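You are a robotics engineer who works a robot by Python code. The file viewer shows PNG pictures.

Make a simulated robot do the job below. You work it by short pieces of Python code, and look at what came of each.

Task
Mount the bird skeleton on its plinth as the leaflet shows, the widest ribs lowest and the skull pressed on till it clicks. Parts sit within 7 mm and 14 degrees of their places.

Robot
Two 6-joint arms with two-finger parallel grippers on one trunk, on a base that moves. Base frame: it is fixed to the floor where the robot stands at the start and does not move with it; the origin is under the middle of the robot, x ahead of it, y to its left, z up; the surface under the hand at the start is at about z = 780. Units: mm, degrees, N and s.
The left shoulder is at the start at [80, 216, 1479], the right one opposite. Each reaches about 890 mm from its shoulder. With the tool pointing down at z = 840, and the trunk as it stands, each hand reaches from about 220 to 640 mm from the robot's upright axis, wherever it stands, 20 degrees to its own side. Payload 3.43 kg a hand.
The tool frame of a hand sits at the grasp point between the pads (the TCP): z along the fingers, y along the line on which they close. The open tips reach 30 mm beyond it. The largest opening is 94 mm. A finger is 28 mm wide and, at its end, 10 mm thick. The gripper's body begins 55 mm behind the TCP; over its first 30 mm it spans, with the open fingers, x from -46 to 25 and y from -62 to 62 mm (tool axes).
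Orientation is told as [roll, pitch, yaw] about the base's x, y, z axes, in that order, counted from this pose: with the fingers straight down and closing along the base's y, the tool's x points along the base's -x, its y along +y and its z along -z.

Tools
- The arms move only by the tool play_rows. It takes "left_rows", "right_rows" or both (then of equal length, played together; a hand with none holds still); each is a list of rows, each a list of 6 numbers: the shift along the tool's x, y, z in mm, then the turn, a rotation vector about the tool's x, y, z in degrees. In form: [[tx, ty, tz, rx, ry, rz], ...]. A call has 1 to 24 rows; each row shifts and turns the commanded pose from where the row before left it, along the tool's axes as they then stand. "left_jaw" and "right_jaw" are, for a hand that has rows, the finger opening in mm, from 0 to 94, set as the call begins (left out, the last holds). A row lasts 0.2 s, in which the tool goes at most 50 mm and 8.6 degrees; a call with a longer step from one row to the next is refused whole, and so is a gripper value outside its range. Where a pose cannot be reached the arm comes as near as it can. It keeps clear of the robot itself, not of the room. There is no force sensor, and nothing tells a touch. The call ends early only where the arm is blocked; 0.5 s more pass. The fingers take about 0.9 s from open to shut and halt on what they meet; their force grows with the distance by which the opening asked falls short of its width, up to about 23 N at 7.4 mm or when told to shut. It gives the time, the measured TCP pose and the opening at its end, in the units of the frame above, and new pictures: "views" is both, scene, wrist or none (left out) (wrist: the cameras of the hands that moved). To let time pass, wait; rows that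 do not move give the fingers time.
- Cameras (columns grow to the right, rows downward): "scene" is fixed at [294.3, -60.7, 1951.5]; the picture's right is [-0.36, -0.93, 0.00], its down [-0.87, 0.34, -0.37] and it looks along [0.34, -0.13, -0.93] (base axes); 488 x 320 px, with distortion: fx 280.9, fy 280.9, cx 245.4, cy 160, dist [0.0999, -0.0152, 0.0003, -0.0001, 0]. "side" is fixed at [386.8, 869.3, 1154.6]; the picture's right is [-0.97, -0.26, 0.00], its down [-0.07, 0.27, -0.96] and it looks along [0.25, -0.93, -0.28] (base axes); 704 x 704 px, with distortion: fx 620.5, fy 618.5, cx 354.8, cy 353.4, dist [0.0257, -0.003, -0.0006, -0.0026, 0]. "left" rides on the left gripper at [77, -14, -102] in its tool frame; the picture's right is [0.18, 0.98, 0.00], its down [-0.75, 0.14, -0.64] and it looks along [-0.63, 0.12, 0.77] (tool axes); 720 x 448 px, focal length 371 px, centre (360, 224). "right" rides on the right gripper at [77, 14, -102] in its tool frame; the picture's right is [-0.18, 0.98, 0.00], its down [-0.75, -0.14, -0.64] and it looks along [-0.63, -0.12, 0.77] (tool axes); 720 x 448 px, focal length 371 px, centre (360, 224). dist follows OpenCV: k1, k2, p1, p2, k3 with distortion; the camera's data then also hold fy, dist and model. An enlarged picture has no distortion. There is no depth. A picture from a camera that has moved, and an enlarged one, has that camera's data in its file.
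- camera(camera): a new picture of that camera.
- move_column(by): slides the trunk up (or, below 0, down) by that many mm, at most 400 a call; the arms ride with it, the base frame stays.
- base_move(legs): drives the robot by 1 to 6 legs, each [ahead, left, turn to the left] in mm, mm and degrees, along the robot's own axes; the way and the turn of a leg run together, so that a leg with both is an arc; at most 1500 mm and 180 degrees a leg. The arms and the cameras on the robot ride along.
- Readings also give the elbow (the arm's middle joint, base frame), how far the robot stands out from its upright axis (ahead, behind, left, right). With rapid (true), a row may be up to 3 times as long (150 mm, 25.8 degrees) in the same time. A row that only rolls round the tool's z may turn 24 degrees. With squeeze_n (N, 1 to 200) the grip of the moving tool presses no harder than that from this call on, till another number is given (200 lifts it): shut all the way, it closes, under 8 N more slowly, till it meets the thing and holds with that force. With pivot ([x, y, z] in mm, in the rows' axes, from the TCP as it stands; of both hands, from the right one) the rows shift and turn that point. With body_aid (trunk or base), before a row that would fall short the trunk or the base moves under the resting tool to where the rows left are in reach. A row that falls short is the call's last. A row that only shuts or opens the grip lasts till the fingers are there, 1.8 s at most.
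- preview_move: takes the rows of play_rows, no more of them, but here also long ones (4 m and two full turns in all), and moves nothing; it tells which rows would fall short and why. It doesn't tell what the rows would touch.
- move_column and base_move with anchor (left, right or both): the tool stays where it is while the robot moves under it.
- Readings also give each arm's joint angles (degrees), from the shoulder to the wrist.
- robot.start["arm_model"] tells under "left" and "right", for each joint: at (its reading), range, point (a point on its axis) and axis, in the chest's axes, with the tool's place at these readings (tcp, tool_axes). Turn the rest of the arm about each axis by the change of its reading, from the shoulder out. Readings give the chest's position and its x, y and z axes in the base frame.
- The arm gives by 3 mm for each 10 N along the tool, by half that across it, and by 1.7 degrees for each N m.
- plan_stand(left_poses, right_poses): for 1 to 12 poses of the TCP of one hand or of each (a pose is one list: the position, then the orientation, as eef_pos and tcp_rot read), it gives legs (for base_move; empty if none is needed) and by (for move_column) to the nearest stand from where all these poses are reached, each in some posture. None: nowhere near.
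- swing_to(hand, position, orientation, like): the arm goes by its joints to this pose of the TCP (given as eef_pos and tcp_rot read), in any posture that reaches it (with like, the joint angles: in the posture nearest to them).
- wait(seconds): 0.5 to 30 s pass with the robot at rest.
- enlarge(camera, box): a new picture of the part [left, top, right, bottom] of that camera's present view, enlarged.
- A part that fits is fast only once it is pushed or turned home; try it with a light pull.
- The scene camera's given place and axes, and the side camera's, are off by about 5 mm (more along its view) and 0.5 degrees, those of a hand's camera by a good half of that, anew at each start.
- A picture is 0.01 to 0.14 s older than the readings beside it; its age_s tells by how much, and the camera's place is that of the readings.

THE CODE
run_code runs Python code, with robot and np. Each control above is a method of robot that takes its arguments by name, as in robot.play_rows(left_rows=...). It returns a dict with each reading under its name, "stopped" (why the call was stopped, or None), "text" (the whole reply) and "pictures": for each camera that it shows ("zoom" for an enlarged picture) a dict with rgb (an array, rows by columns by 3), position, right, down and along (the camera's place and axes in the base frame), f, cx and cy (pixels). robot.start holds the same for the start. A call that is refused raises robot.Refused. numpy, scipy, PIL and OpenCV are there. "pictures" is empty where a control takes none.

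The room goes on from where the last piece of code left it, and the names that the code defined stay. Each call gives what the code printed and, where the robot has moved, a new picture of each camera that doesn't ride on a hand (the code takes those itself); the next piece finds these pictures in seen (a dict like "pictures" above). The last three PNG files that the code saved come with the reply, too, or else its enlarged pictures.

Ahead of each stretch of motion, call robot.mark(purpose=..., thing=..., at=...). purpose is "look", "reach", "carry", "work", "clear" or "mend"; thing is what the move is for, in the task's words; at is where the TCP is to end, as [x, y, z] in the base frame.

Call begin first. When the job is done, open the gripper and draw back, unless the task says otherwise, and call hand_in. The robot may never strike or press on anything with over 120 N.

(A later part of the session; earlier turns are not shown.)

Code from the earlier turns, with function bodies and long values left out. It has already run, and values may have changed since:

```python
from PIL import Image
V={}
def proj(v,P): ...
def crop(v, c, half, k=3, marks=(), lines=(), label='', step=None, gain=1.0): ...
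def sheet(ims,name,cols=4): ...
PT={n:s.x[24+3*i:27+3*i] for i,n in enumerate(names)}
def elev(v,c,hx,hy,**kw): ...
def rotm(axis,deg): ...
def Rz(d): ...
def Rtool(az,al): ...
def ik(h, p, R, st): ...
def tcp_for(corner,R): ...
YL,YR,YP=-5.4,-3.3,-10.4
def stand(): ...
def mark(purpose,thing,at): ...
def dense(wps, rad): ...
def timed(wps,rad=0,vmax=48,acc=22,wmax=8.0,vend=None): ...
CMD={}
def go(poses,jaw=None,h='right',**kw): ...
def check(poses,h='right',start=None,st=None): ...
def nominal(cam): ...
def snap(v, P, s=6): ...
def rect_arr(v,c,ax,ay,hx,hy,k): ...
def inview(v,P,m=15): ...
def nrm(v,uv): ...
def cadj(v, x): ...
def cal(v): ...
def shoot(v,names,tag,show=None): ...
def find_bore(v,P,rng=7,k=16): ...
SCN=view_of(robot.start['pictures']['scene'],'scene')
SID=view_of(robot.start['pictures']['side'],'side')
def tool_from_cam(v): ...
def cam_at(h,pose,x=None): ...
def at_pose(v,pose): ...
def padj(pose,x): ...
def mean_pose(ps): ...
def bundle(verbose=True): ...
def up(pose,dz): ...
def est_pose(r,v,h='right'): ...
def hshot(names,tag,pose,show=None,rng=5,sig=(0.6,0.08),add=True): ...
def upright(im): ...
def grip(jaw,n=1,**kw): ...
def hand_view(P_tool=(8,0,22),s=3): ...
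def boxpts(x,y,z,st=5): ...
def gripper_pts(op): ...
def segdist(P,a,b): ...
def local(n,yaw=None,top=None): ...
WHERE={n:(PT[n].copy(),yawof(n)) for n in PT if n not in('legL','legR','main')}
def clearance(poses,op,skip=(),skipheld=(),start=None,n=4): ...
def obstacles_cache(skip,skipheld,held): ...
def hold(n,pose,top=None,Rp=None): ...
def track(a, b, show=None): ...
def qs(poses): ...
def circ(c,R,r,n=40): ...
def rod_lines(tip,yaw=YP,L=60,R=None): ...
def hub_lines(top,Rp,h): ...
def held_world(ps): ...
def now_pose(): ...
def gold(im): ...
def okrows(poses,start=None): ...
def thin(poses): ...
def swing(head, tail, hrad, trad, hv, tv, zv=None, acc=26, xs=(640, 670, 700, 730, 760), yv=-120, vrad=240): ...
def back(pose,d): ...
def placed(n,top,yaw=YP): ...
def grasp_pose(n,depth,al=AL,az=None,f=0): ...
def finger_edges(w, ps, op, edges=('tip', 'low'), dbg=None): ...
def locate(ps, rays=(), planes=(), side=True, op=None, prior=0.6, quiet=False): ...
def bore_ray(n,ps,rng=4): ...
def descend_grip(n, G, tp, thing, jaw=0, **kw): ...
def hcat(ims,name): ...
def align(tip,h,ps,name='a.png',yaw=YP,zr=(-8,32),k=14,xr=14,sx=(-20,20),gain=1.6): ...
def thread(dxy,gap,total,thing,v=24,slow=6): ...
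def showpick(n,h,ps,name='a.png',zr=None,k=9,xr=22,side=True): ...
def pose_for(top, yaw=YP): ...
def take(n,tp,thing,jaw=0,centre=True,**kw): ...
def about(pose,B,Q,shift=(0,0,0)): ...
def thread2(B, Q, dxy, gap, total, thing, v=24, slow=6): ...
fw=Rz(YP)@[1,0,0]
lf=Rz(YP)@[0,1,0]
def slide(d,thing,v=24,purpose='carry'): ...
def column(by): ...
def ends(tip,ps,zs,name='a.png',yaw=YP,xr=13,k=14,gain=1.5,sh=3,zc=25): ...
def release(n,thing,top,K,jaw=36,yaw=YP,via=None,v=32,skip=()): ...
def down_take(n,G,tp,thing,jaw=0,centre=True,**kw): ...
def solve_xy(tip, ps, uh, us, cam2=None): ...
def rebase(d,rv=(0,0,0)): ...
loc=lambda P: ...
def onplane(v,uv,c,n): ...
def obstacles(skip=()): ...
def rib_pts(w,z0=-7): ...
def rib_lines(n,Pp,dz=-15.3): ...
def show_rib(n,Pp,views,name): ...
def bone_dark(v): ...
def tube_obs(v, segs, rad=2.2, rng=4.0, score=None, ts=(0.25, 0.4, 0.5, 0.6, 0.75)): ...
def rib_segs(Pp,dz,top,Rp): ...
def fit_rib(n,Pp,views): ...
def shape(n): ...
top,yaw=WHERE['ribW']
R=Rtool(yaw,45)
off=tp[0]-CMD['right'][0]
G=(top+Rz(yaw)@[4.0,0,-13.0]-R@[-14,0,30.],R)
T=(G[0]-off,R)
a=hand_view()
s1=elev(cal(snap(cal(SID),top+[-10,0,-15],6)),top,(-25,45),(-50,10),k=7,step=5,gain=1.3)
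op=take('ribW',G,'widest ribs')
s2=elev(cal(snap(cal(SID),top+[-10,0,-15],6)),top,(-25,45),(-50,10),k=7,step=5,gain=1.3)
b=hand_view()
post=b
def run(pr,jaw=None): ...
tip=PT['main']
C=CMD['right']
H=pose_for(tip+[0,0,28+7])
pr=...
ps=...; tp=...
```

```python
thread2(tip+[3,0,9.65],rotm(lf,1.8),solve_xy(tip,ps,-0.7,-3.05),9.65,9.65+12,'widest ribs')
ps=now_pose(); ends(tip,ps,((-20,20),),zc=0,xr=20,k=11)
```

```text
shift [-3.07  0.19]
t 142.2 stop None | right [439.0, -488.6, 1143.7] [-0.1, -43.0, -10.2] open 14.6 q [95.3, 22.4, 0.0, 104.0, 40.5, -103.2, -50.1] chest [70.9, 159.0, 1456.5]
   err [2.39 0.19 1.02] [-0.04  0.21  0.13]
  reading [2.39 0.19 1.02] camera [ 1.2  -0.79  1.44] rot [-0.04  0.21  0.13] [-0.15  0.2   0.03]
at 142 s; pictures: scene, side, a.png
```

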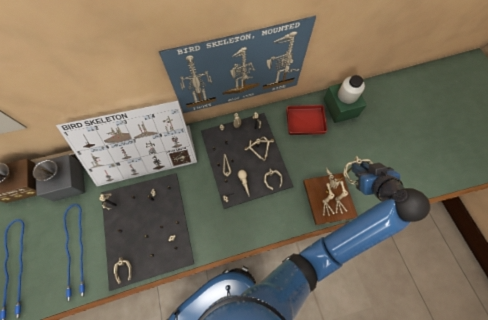

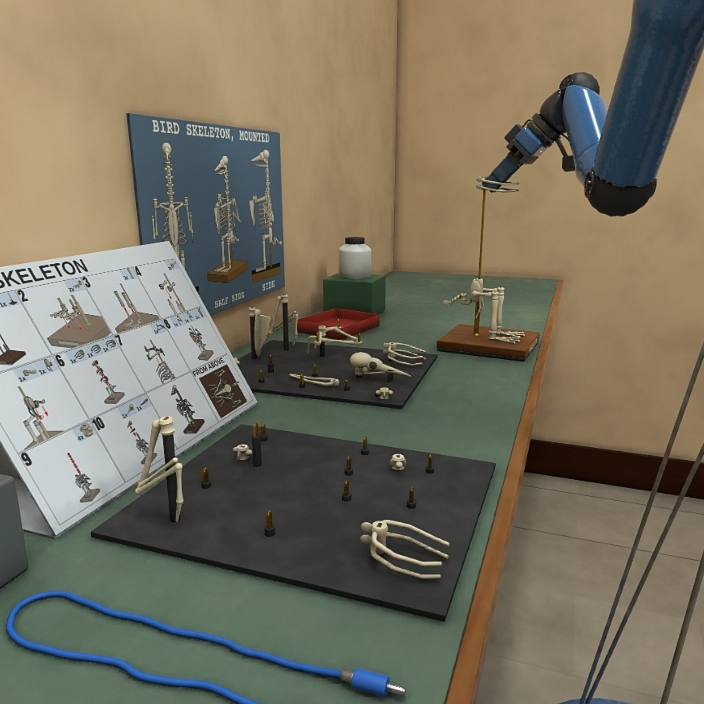

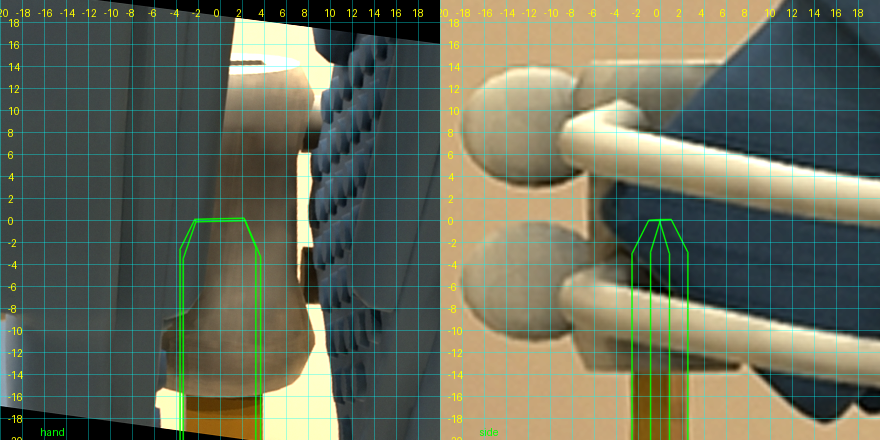

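```python
slide(186.3,'widest ribs',v=26)
def seatview(z,name='a.png',xr=(-40,80),zr=(-25,60),k=6):
    b0=np.r_[PT['main'][:2],z]
    hcat([upright(Image.fromarray(hand_view(s=2.5)['rgb'])),elev(cal(snap(cal(SID),b0+[-20,0,15],6)),b0,xr,zr,k=k,step=10,gain=1.4,grid=True)],name)
seatview(929.9)
```

```text
t 144.7 stop None | right [438.7, -488.4, 956.2] [-0.1, -42.9, -10.2] open 14.1 q [95.4, 15.1, 0.0, 80.0, 40.0, -79.1, -70.3] chest [70.5, 159.1, 1456.5]
   err [ 2.09  0.39 -0.18] [-0.02  0.31  0.13]
at 145 s; pictures: scene, side, a.png
```

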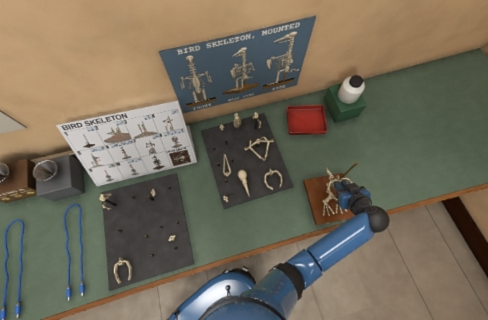

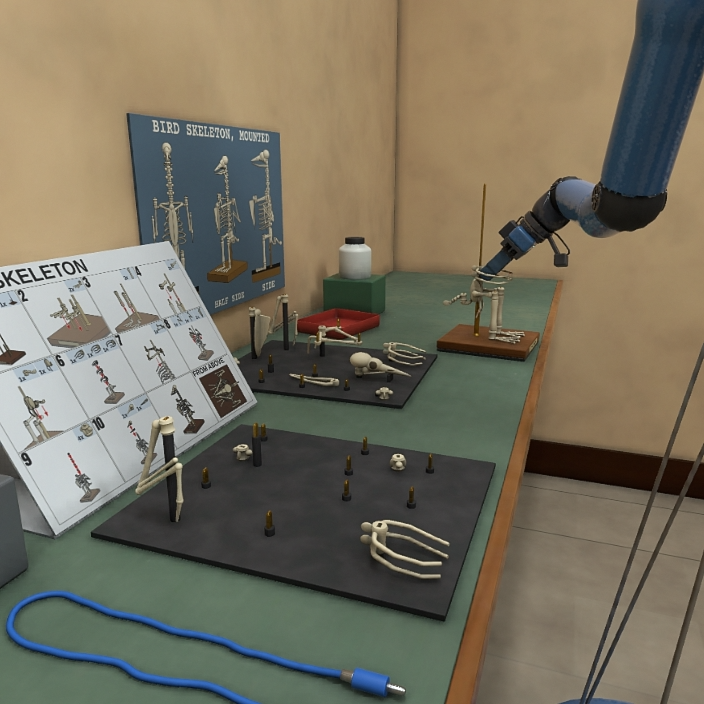

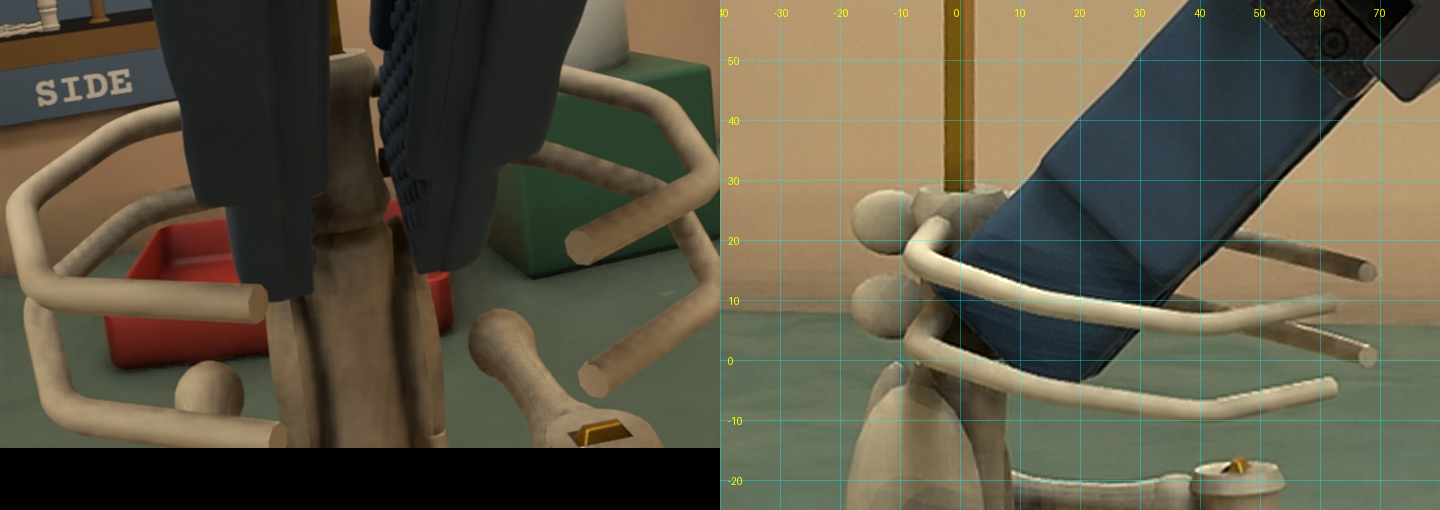

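```python
rebase([1.5,0,0.5],[0,0.1,0.05])
C=CMD['right']; K=back(C,55); release('ribW','widest ribs',np.r_[PT['main'][:2],958.1],K,jaw=25,v=24)
G=grasp_pose('ribM',30.5,f=-24.4); H=up(G,42)
pr=swing([K,up(K,[5,70,15])],[up(G,[-10,-5,130]),H],[50],[(90,50)],[40],[32],zv=985,yv=-300,xs=(560,600))
clearance(pr+[G],94)
```

```text
clear: [('finger', 'ribW', 1.6), ('finger', 'main', 8.9), ('finger', 'pelvis', 10.7), ('finger', 'thigh1', 16.4), ('finger', 'thigh2', 16.5)]
t 147.3 stop None | right [399.1, -482.1, 997.2] [-0.2, -43.5, -10.1] open 25.4 q [100.2, 13.1, 0.0, 89.8, 41.0, -87.9, -69.0] chest [70.8, 159.4, 1456.2]
   err [-2.05 -0.07  0.16] [-0.2  -0.37  0.11]
via None rows 10
  clear: [('finger', 'mat', 6.2), ('finger', 'ribM', 8.4), ('finger', 'ribW', 16.2)]
at 147 s; pictures: scene, side
```

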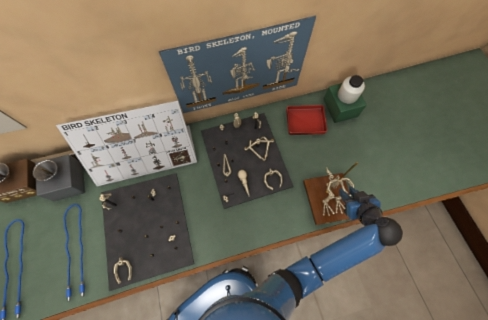

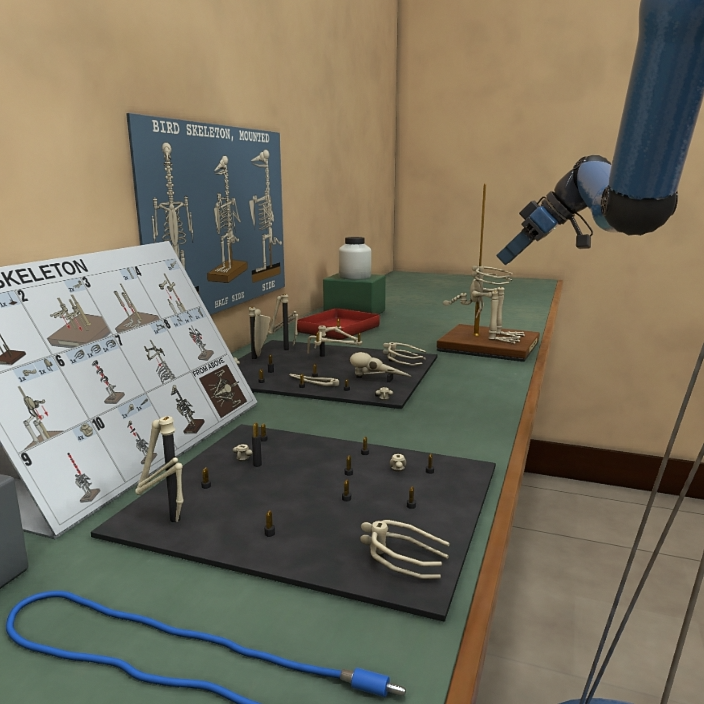

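```python
mark('reach','middle ribs',H[0]); r=go(pr,jaw=94); ps=now_pose(); tp=locate(ps,bore_ray('ribM',ps))
op,post=down_take('ribM',G,tp,'middle ribs')
```

```text
t 149.7 stop None | right [582.0, -303.3, 868.0] [0.1, -43.9, -3.2] open 93.5 q [66.6, 1.5, 0.0, 80.7, 37.8, -55.2, -61.1] chest [71.1, 159.2, 1456.2]
   err [-1.2  -1.66  1.19] [ 0.08  0.1  -0.09]
  reading [-1.2  -1.66  1.19] camera [-0.95 -2.21 -0.15] rot [ 0.08  0.1  -0.09] [ 0.09  0.15 -0.13]
  bore ribM [-0.27 -0.26  0.  ] -2.6 [7.51 4.37] 0.06
  side edges [('tip', -0.55, 0.21), ('low', 0.3, 0.11)]
  located: from estimate [-0.55  0.34  0.29] from command [-1.26 -0.95  0.63] misfit 0.9
t 151.1 stop None | right [584.2, -300.5, 824.4] [0.0, -43.9, -3.2] open 93.5 q [66.2, 3.9, 0.0, 69.7, 42.0, -48.4, -67.7] chest [70.9, 159.4, 1456.2]
   err [-0.26  0.19  0.22] [ 0.01  0.1  -0.16]
t 152.3 stop None | right [583.0, -301.7, 824.0] [0.1, -43.8, -3.1] open 75.2 q [66.3, 3.8, 0.0, 69.9, 42.0, -48.5, -67.8] chest [70.9, 159.5, 1456.2]
   err [-1.46 -1.01 -0.18] [0.08 0.2  0.01]
held ribM [-24.74  -0.    25.01]
at 152 s; pictures: scene, side, b.png
```

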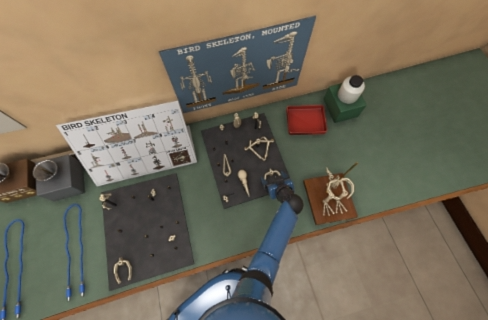

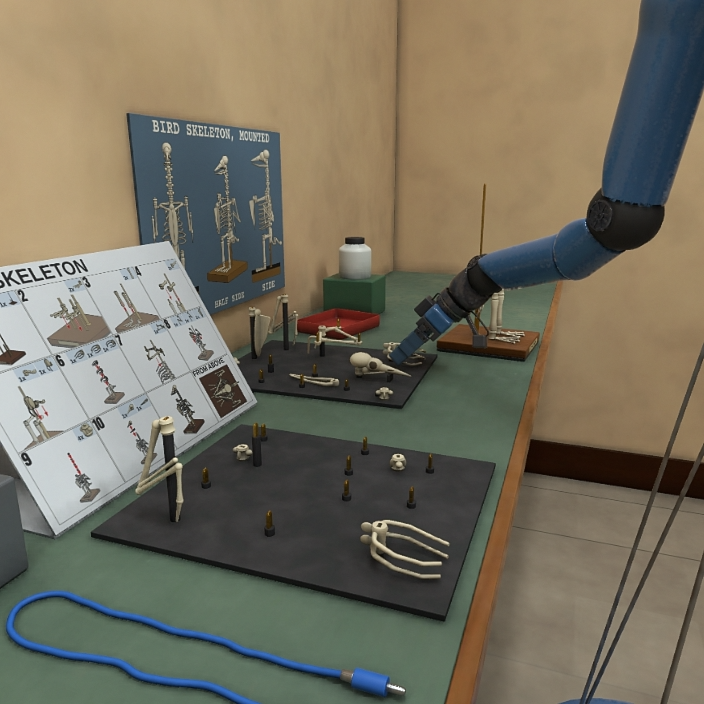

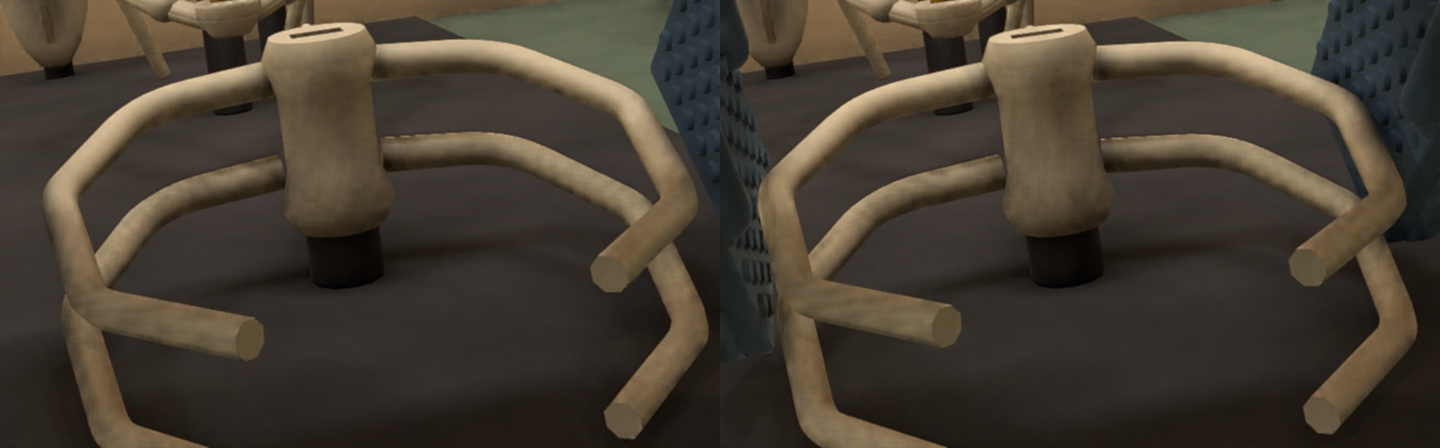

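```python
tip=PT['main']; C=CMD['right']; H=about(pose_for(tip+[0,0,28+7]),tip+[0,0,7],rotm(lf,1.0))
pr=swing([C,up(C,150)],[up(H,[40,115,20]),up(H,20),H],[(115,120)],[70,(30,12)],[40],[42,18],zv=1140,yv=-330,xs=(600,640),acc=26)
clearance(pr,op,skipheld=('ribM',))
if pr:
    mark('carry','middle ribs',H[0]); r=run(pr); ps=now_pose()
    ends(tip,ps,((-6,42),),zc=15,xr=22,k=13)
```

```text
via None rows 14
  clear: [('held', 'main', 3.7), ('held', 'mat', 6.9), ('finger', 'mat', 8.8)]
t 155.6 stop None | right [431.8, -487.1, 1166.2] [-0.3, -43.1, -10.1] open 75.2 q [96.1, 23.9, 0.0, 106.5, 41.5, -106.5, -48.0] chest [71.1, 159.5, 1456.2]
   err [ 0.29  0.38 -0.3 ] [-0.23 -0.06  0.1 ]
  reading [ 0.29  0.38 -0.3 ] camera [-0.02 -0.34  2.13] rot [-0.23 -0.06  0.1 ] [-0.25 -0.03  0.12]
at 156 s; pictures: scene, side, a.png
```

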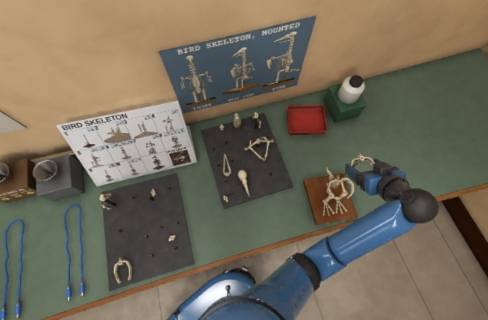

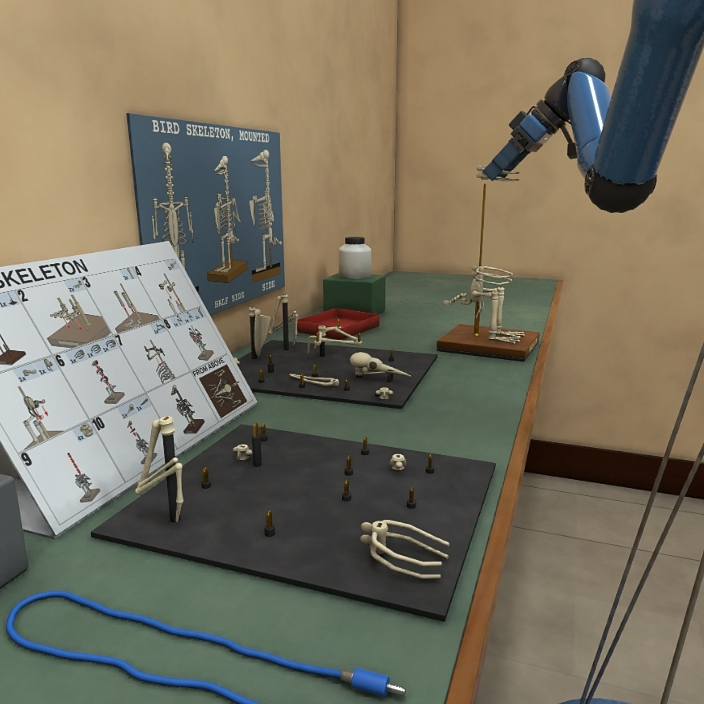

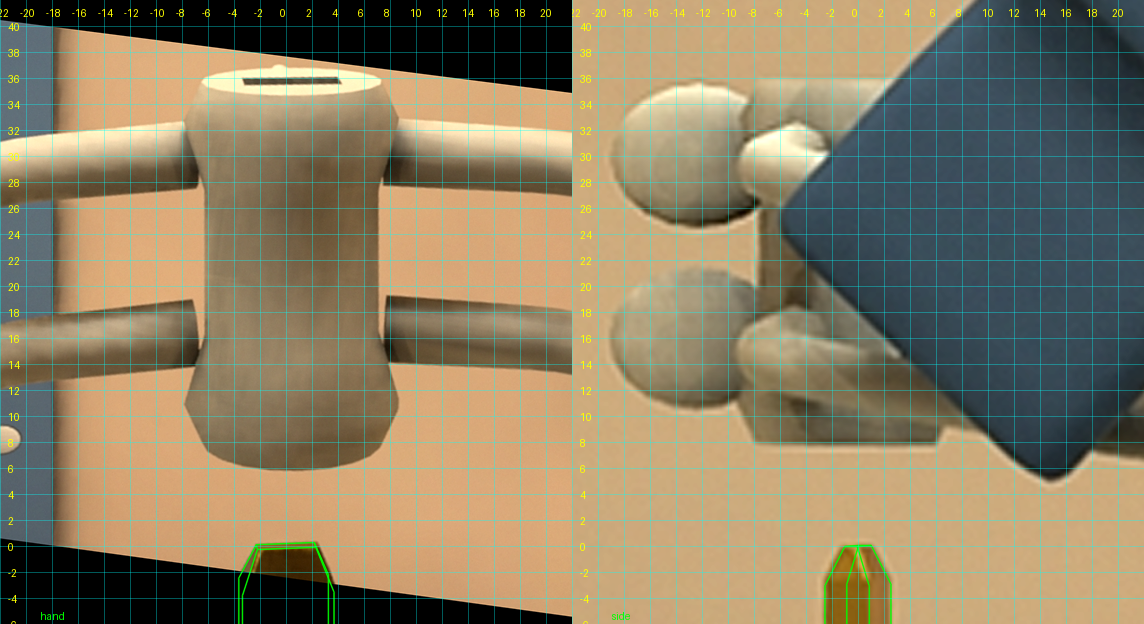

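```python
thread2(tip+[0.9,0,7.8],np.eye(3),solve_xy(tip,ps,0.3,-0.85),7.8,7.8+11,'middle ribs')
ps=now_pose(); ends(tip,ps,((-20,20),),zc=0,xr=20,k=9)
```

```text
shift [-0.89  0.57]
t 156.7 stop None | right [429.1, -487.2, 1148.0] [-0.2, -43.1, -10.1] open 75.2 q [96.2, 22.2, 0.0, 105.2, 41.1, -104.3, -50.1] chest [71.0, 159.2, 1456.2]
   err [-1.52 -0.29  0.3 ] [-0.16 -0.07  0.16]
  reading [-1.52 -0.29  0.3 ] camera [-0.46 -0.25  0.3 ] rot [-0.16 -0.07  0.16] [-0.15 -0.05  0.08]
at 157 s; pictures: scene, side, a.png
```

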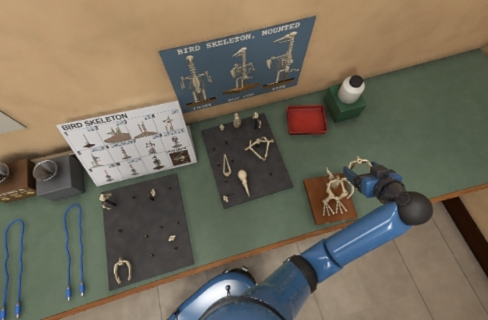

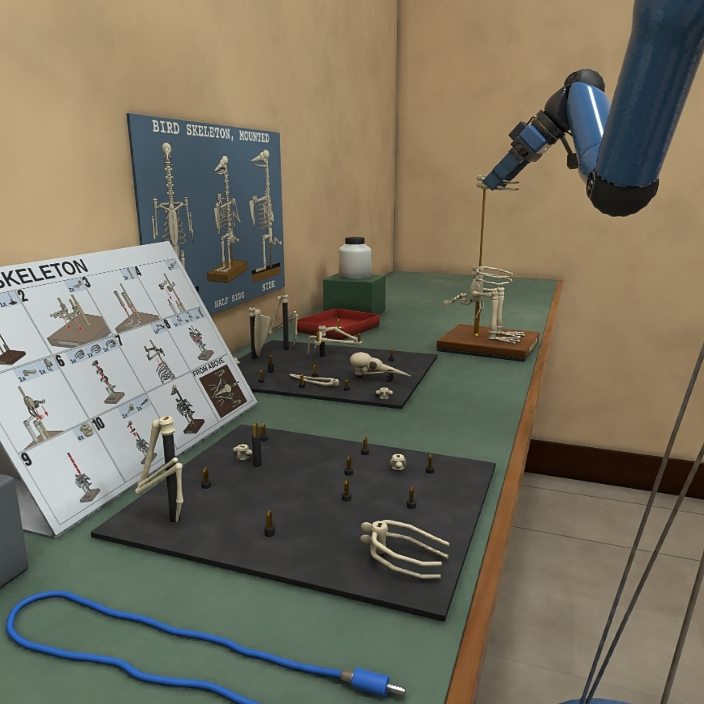

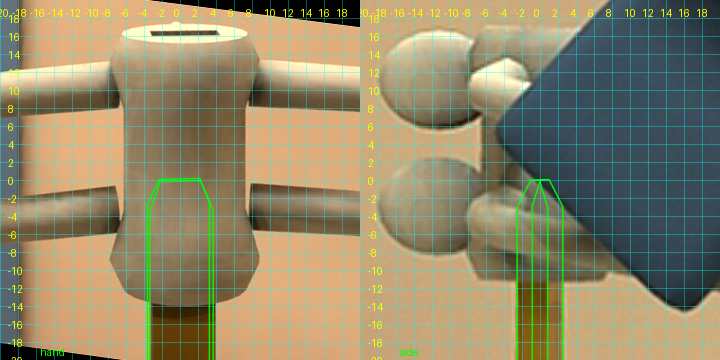

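```python
slide(1130.08-11.1-958.1-0.2,'middle ribs',v=26); seatview(958.1)
```

```text
t 159.0 stop None | right [431.6, -487.1, 988.0] [-0.2, -43.1, -10.0] open 75.2 q [96.2, 14.7, 0.0, 86.0, 39.8, -84.0, -67.4] chest [71.1, 159.6, 1456.2]
   err [ 0.98 -0.19  0.98] [-0.16 -0.07  0.26]
at 159 s; pictures: scene, side, a.png
```

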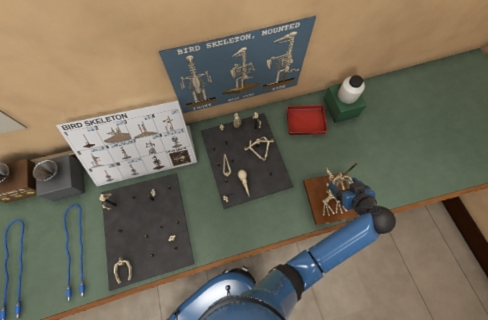

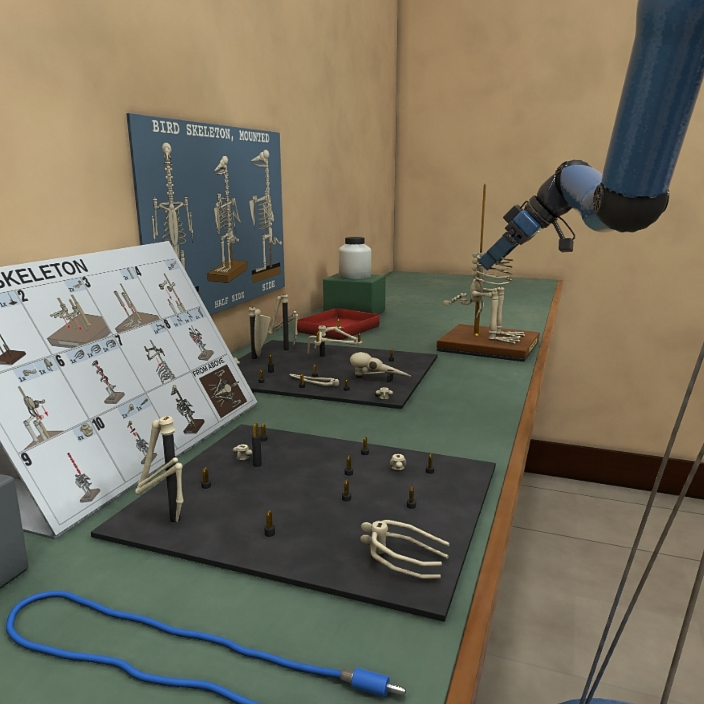

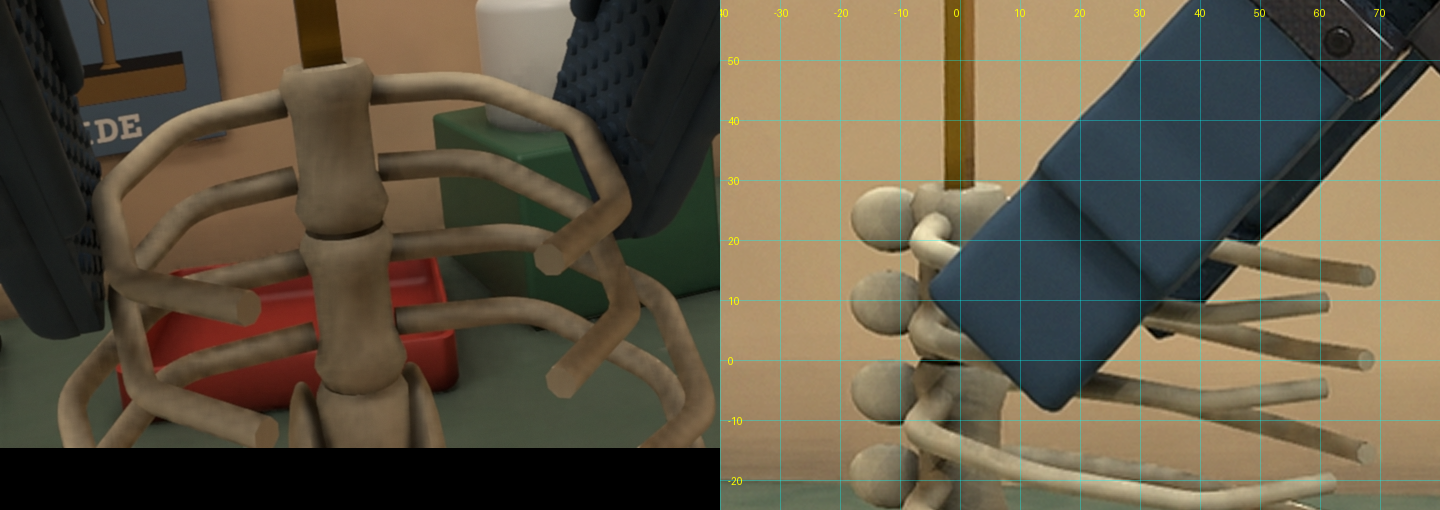

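```python
C=CMD['right']; K=up(back(C,40),[0,0,22]); release('ribM','middle ribs',np.r_[PT['main'][:2],986.0],K,jaw=90,v=30)
G=grasp_pose('ribN',30.5,f=-23.3); H=up(G,42)
pr=swing([K,up(K,[0,120,0])],[up(G,[25,-10,110]),H],[70],[(90,35)],[49],[32],zv=985,yv=-100,xs=(670,700,730,760))
if pr:
    clearance(pr+[G],76); print(okrows([H,G] if False else thin(pr+[G])))
```

```text
clear: [('finger', 'ribM', 6.0), ('finger', 'ribW', 7.0)]
t 161.4 stop None | right [403.0, -481.7, 1039.1] [-0.3, -43.1, -10.0] open 90.3 q [99.6, 14.5, 0.0, 95.6, 40.6, -93.2, -63.9] chest [70.8, 159.3, 1456.2]
   err [-0.79  0.29  0.83] [-0.23 -0.06  0.2 ]
NO PATH right hand would fall short: row 24 (row 24: the arm would meet the robot's body; short by 6.0 mm and 0.0 degrees; no clear posture reaches the last pose from here; it does with the base 0.0 mm ahead and 100.0 to the left; it does with the tool turned by [-7.0, 11.0, -7.0] degrees about the base axes; with body_aid the robot looks for a place from which the rows are in reach)
at 161 s; pictures: scene, side
```

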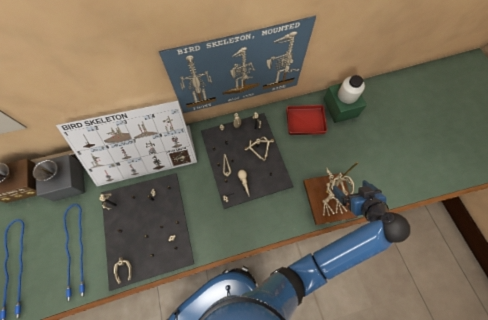

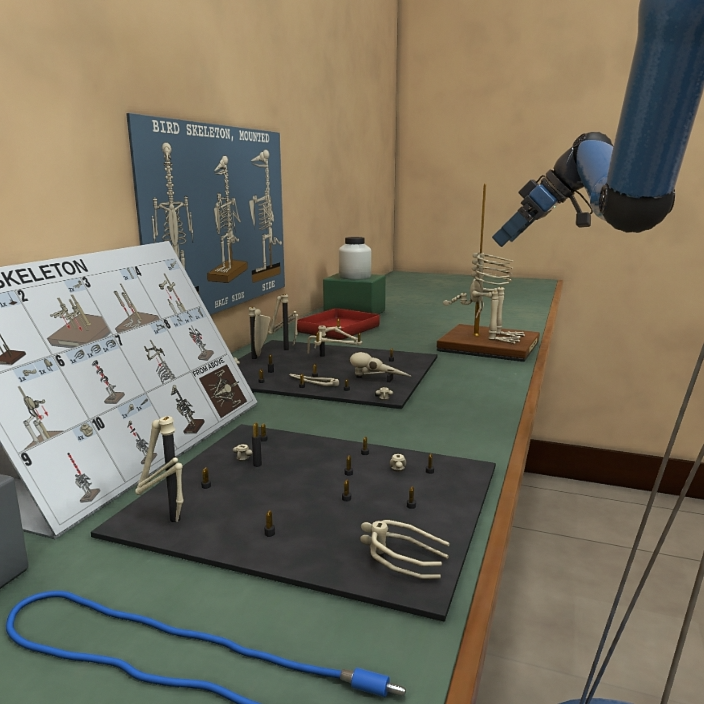

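```python
for al in (50,52,54):
    G=grasp_pose('ribN',30.5,al=al,f=-23.3); H=up(G,42)
    R_=Rtool(YP,al-1); s=ik('right',tcp_for(PT['main']-23.3*fw+[0,0,22],R_),R_,stand()); print(al,'at the rod top',s['q'])
    pr=swing([K,up(K,[0,120,0])],[up(G,[30,-10,110]),H],[70],[(90,35)],[49],[32],zv=985,yv=-100,xs=(700,730))
    if pr:
        ok,t=okrows(thin(pr+[G,up(G,[-4,0,0])])); print(t)
        if ok: clearance(pr+[G],76); break
```

```text
50 at the rod top [  94.95   25.74  107.95   40.15 -109.89  -45.29]
via 700 rows 24
every row is in reach
  clear: [('finger', 'mat', 6.1), ('finger', 'ribN', 9.9)]
at 161 s; pictures: scene, side
```

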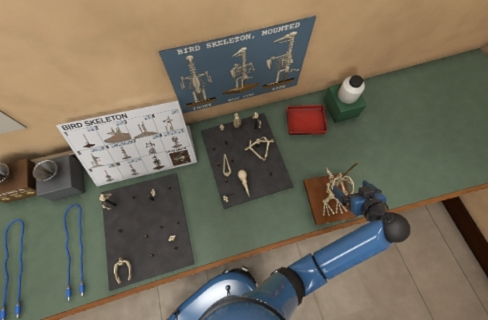

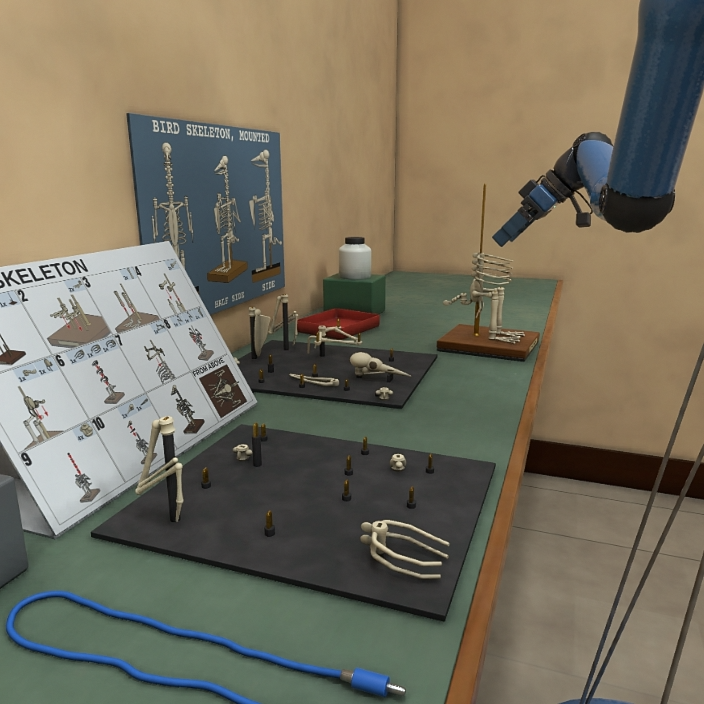

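```python
mark('reach','narrowest ribs',H[0]); r=go(pr,jaw=76); ps=now_pose(); tp=locate(ps,bore_ray('ribN',ps))
op,post=down_take('ribN',G,tp,'narrowest ribs')
tip=PT['main']; C=CMD['right']; H=about(pose_for(tip+[0,0,28+7]),tip+[0,0,7],rotm(lf,1.0))
pr=swing([C,up(C,75)],[up(H,[20,110,16]),up(H,16),H],[(45,70)],[70,(30,10)],[36],[42,18],zv=1120,yv=-100,xs=(640,670,700,730,760),acc=30)
if pr: clearance(pr,op,skipheld=('ribN',))
```

```text
t 166.5 stop None | right [463.5, 352.8, 866.8] [-0.3, -40.3, -5.0] open 76.2 q [-55.6, 9.9, 0.0, 71.9, -40.7, -76.1, 85.9] chest [70.9, 159.6, 1456.2]
   err [-1.41 -0.76 -0.55] [-0.26 -0.28  0.15]
  reading [-1.41 -0.76 -0.55] camera [-1.3   0.07 -1.11] rot [-0.26 -0.28  0.15] [-0.27 -0.28  0.11]
  bore ribN [-0.57  0.73  0.  ] -5.2 [7.47 4.26] 0.06
  side edges [('tip', -0.8, 0.04), ('low', 0.2, 0.19)]
  located: from estimate [-0.47 -0.49  0.4 ] from command [-1.37 -0.72 -0.16] misfit 0.8
t 168.0 stop None | right [466.2, 353.4, 825.2] [-0.3, -40.2, -5.1] open 76.2 q [-55.4, 12.6, 0.0, 60.3, -42.4, -69.2, 91.8] chest [70.9, 159.5, 1456.2]
   err [-0.08 -0.88 -0.3 ] [-0.25 -0.18  0.05]
t 169.2 stop None | right [464.5, 353.5, 826.0] [-0.3, -40.3, -5.1] open 55.6 q [-55.4, 12.7, 0.0, 60.2, -42.5, -69.3, 91.9] chest [70.8, 159.5, 1456.2]
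   err [-1.78 -0.78  0.5 ] [-0.26 -0.28  0.05]
held ribN [-23.45  -0.    21.61]
NO PATH own ik
at 169 s; pictures: scene, side, b.png
```

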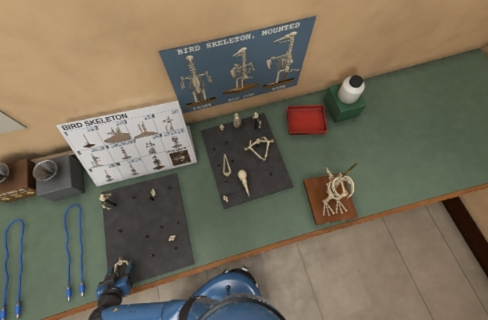

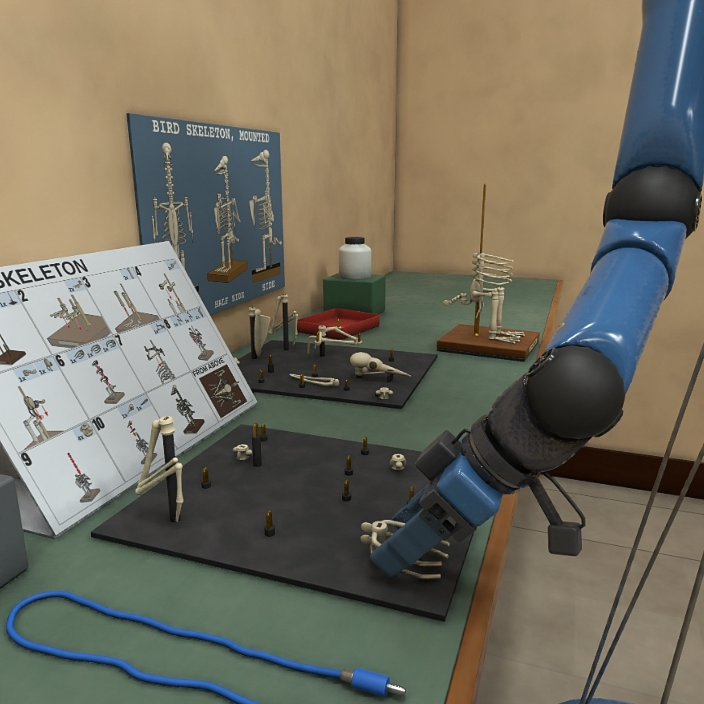

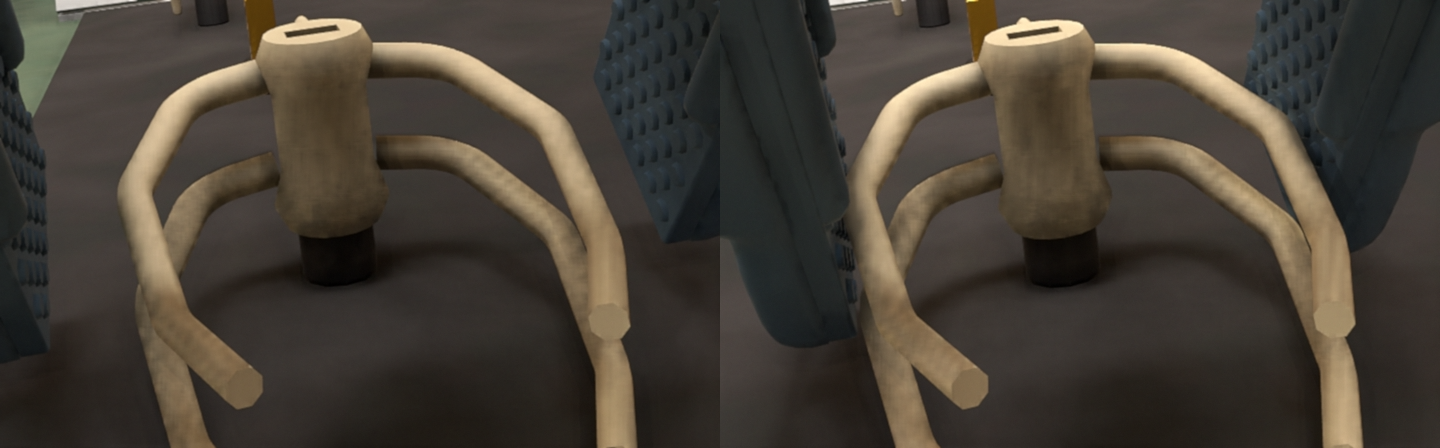

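```python
pr=swing([C,up(C,75)],[up(H,[120,90,16]),up(H,16),H],[(45,70)],[90,(30,10)],[36],[45,18],zv=1100,yv=-60,xs=(640,670,700,730,760),acc=30)
if pr:
    clearance(pr,op,skipheld=('ribN',))
    mark('carry','narrowest ribs',H[0]); r=run(pr); ps=now_pose()
    ends(tip,ps,((-6,42),),zc=15,xr=22,k=13)
```

```text
via 640 rows 25
  clear: [('held', 'main', 3.7), ('held', 'mat', 7.4), ('finger', 'mat', 9.8), ('finger', 'main', 20.6), ('finger', 'post ribN', 23.3)]
split 6 22
t 170.8 stop None | right [504.3, 261.0, 944.2] [0.1, -40.1, -5.9] open 55.6 q [-44.2, -2.9, 0.0, 101.3, -36.7, -82.1, 66.8] chest [70.9, 159.6, 1456.2]
   err [-0.94 -0.37 -1.05] [ 0.05 -0.22  0.07]
t 175.6 stop None | right [434.1, -489.1, 1167.7] [-0.5, -39.2, -10.0] open 55.6 q [94.6, 25.4, 0.0, 105.9, 37.9, -109.1, -47.5] chest [70.9, 159.2, 1456.2]
   err [-0.68 -1.02  0.59] [-0.42 -0.13  0.08]
  reading [-0.68 -1.02  0.59] camera [-1.65 -0.82  0.08] rot [-0.42 -0.13  0.08] [-0.3   0.02  0.09]
at 176 s; pictures: scene, side, a.png
```

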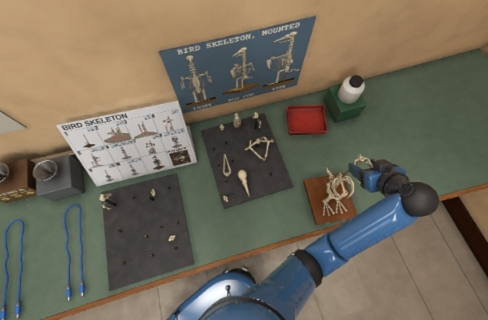

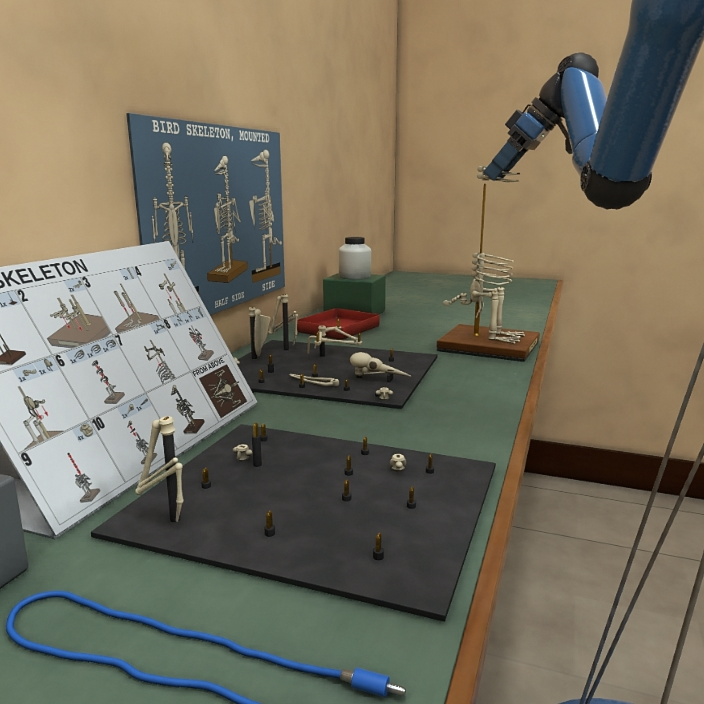

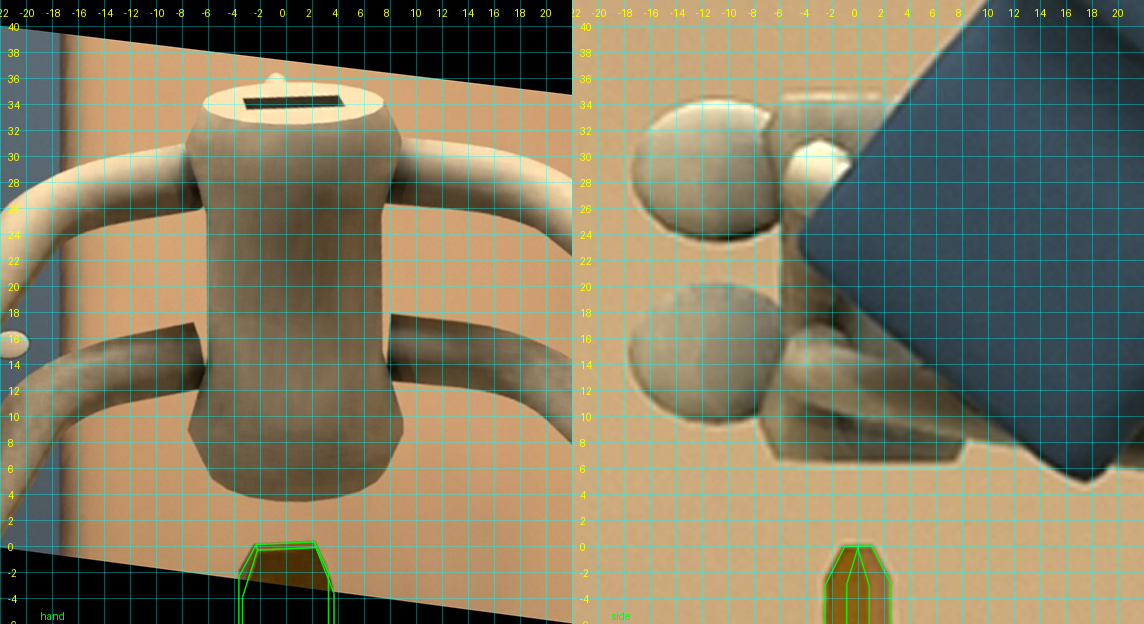

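```python
thread2(tip+[-0.7,0,6.5],rotm(lf,0.4),solve_xy(tip,ps,0.75,0.75),6.5,150.8,'narrowest ribs',v=26); seatview(986.0)
top=WHERE['shoulder'][0]; ws=cal(snap(cal(SID),top+[-25,0,-15],6)); wc=cal(snap(cal(SCN),top+[-25,0,-15],6)); V['sideSh'],V['scSh']=ws,wc
hcat([crop(ws,proj(ws,top+[-25,0,-15]),(240,170),k=1.8,step=50,gain=1.3),crop(wc,proj(wc,top+[-25,0,-15]),(110,90),k=3.5,step=20,gain=1.2)],'b.png')
```

```text
shift [0.72 0.57]
t 178.1 stop None | right [434.2, -488.9, 1017.5] [-0.2, -38.6, -10.1] open 55.6 q [94.3, 16.5, 0.0, 90.8, 35.0, -89.9, -61.7] chest [70.8, 159.2, 1456.2]
   err [-1.5  -1.35  0.97] [-0.15  0.03  0.18]
at 178 s; pictures: scene, side, a.png, b.png
```

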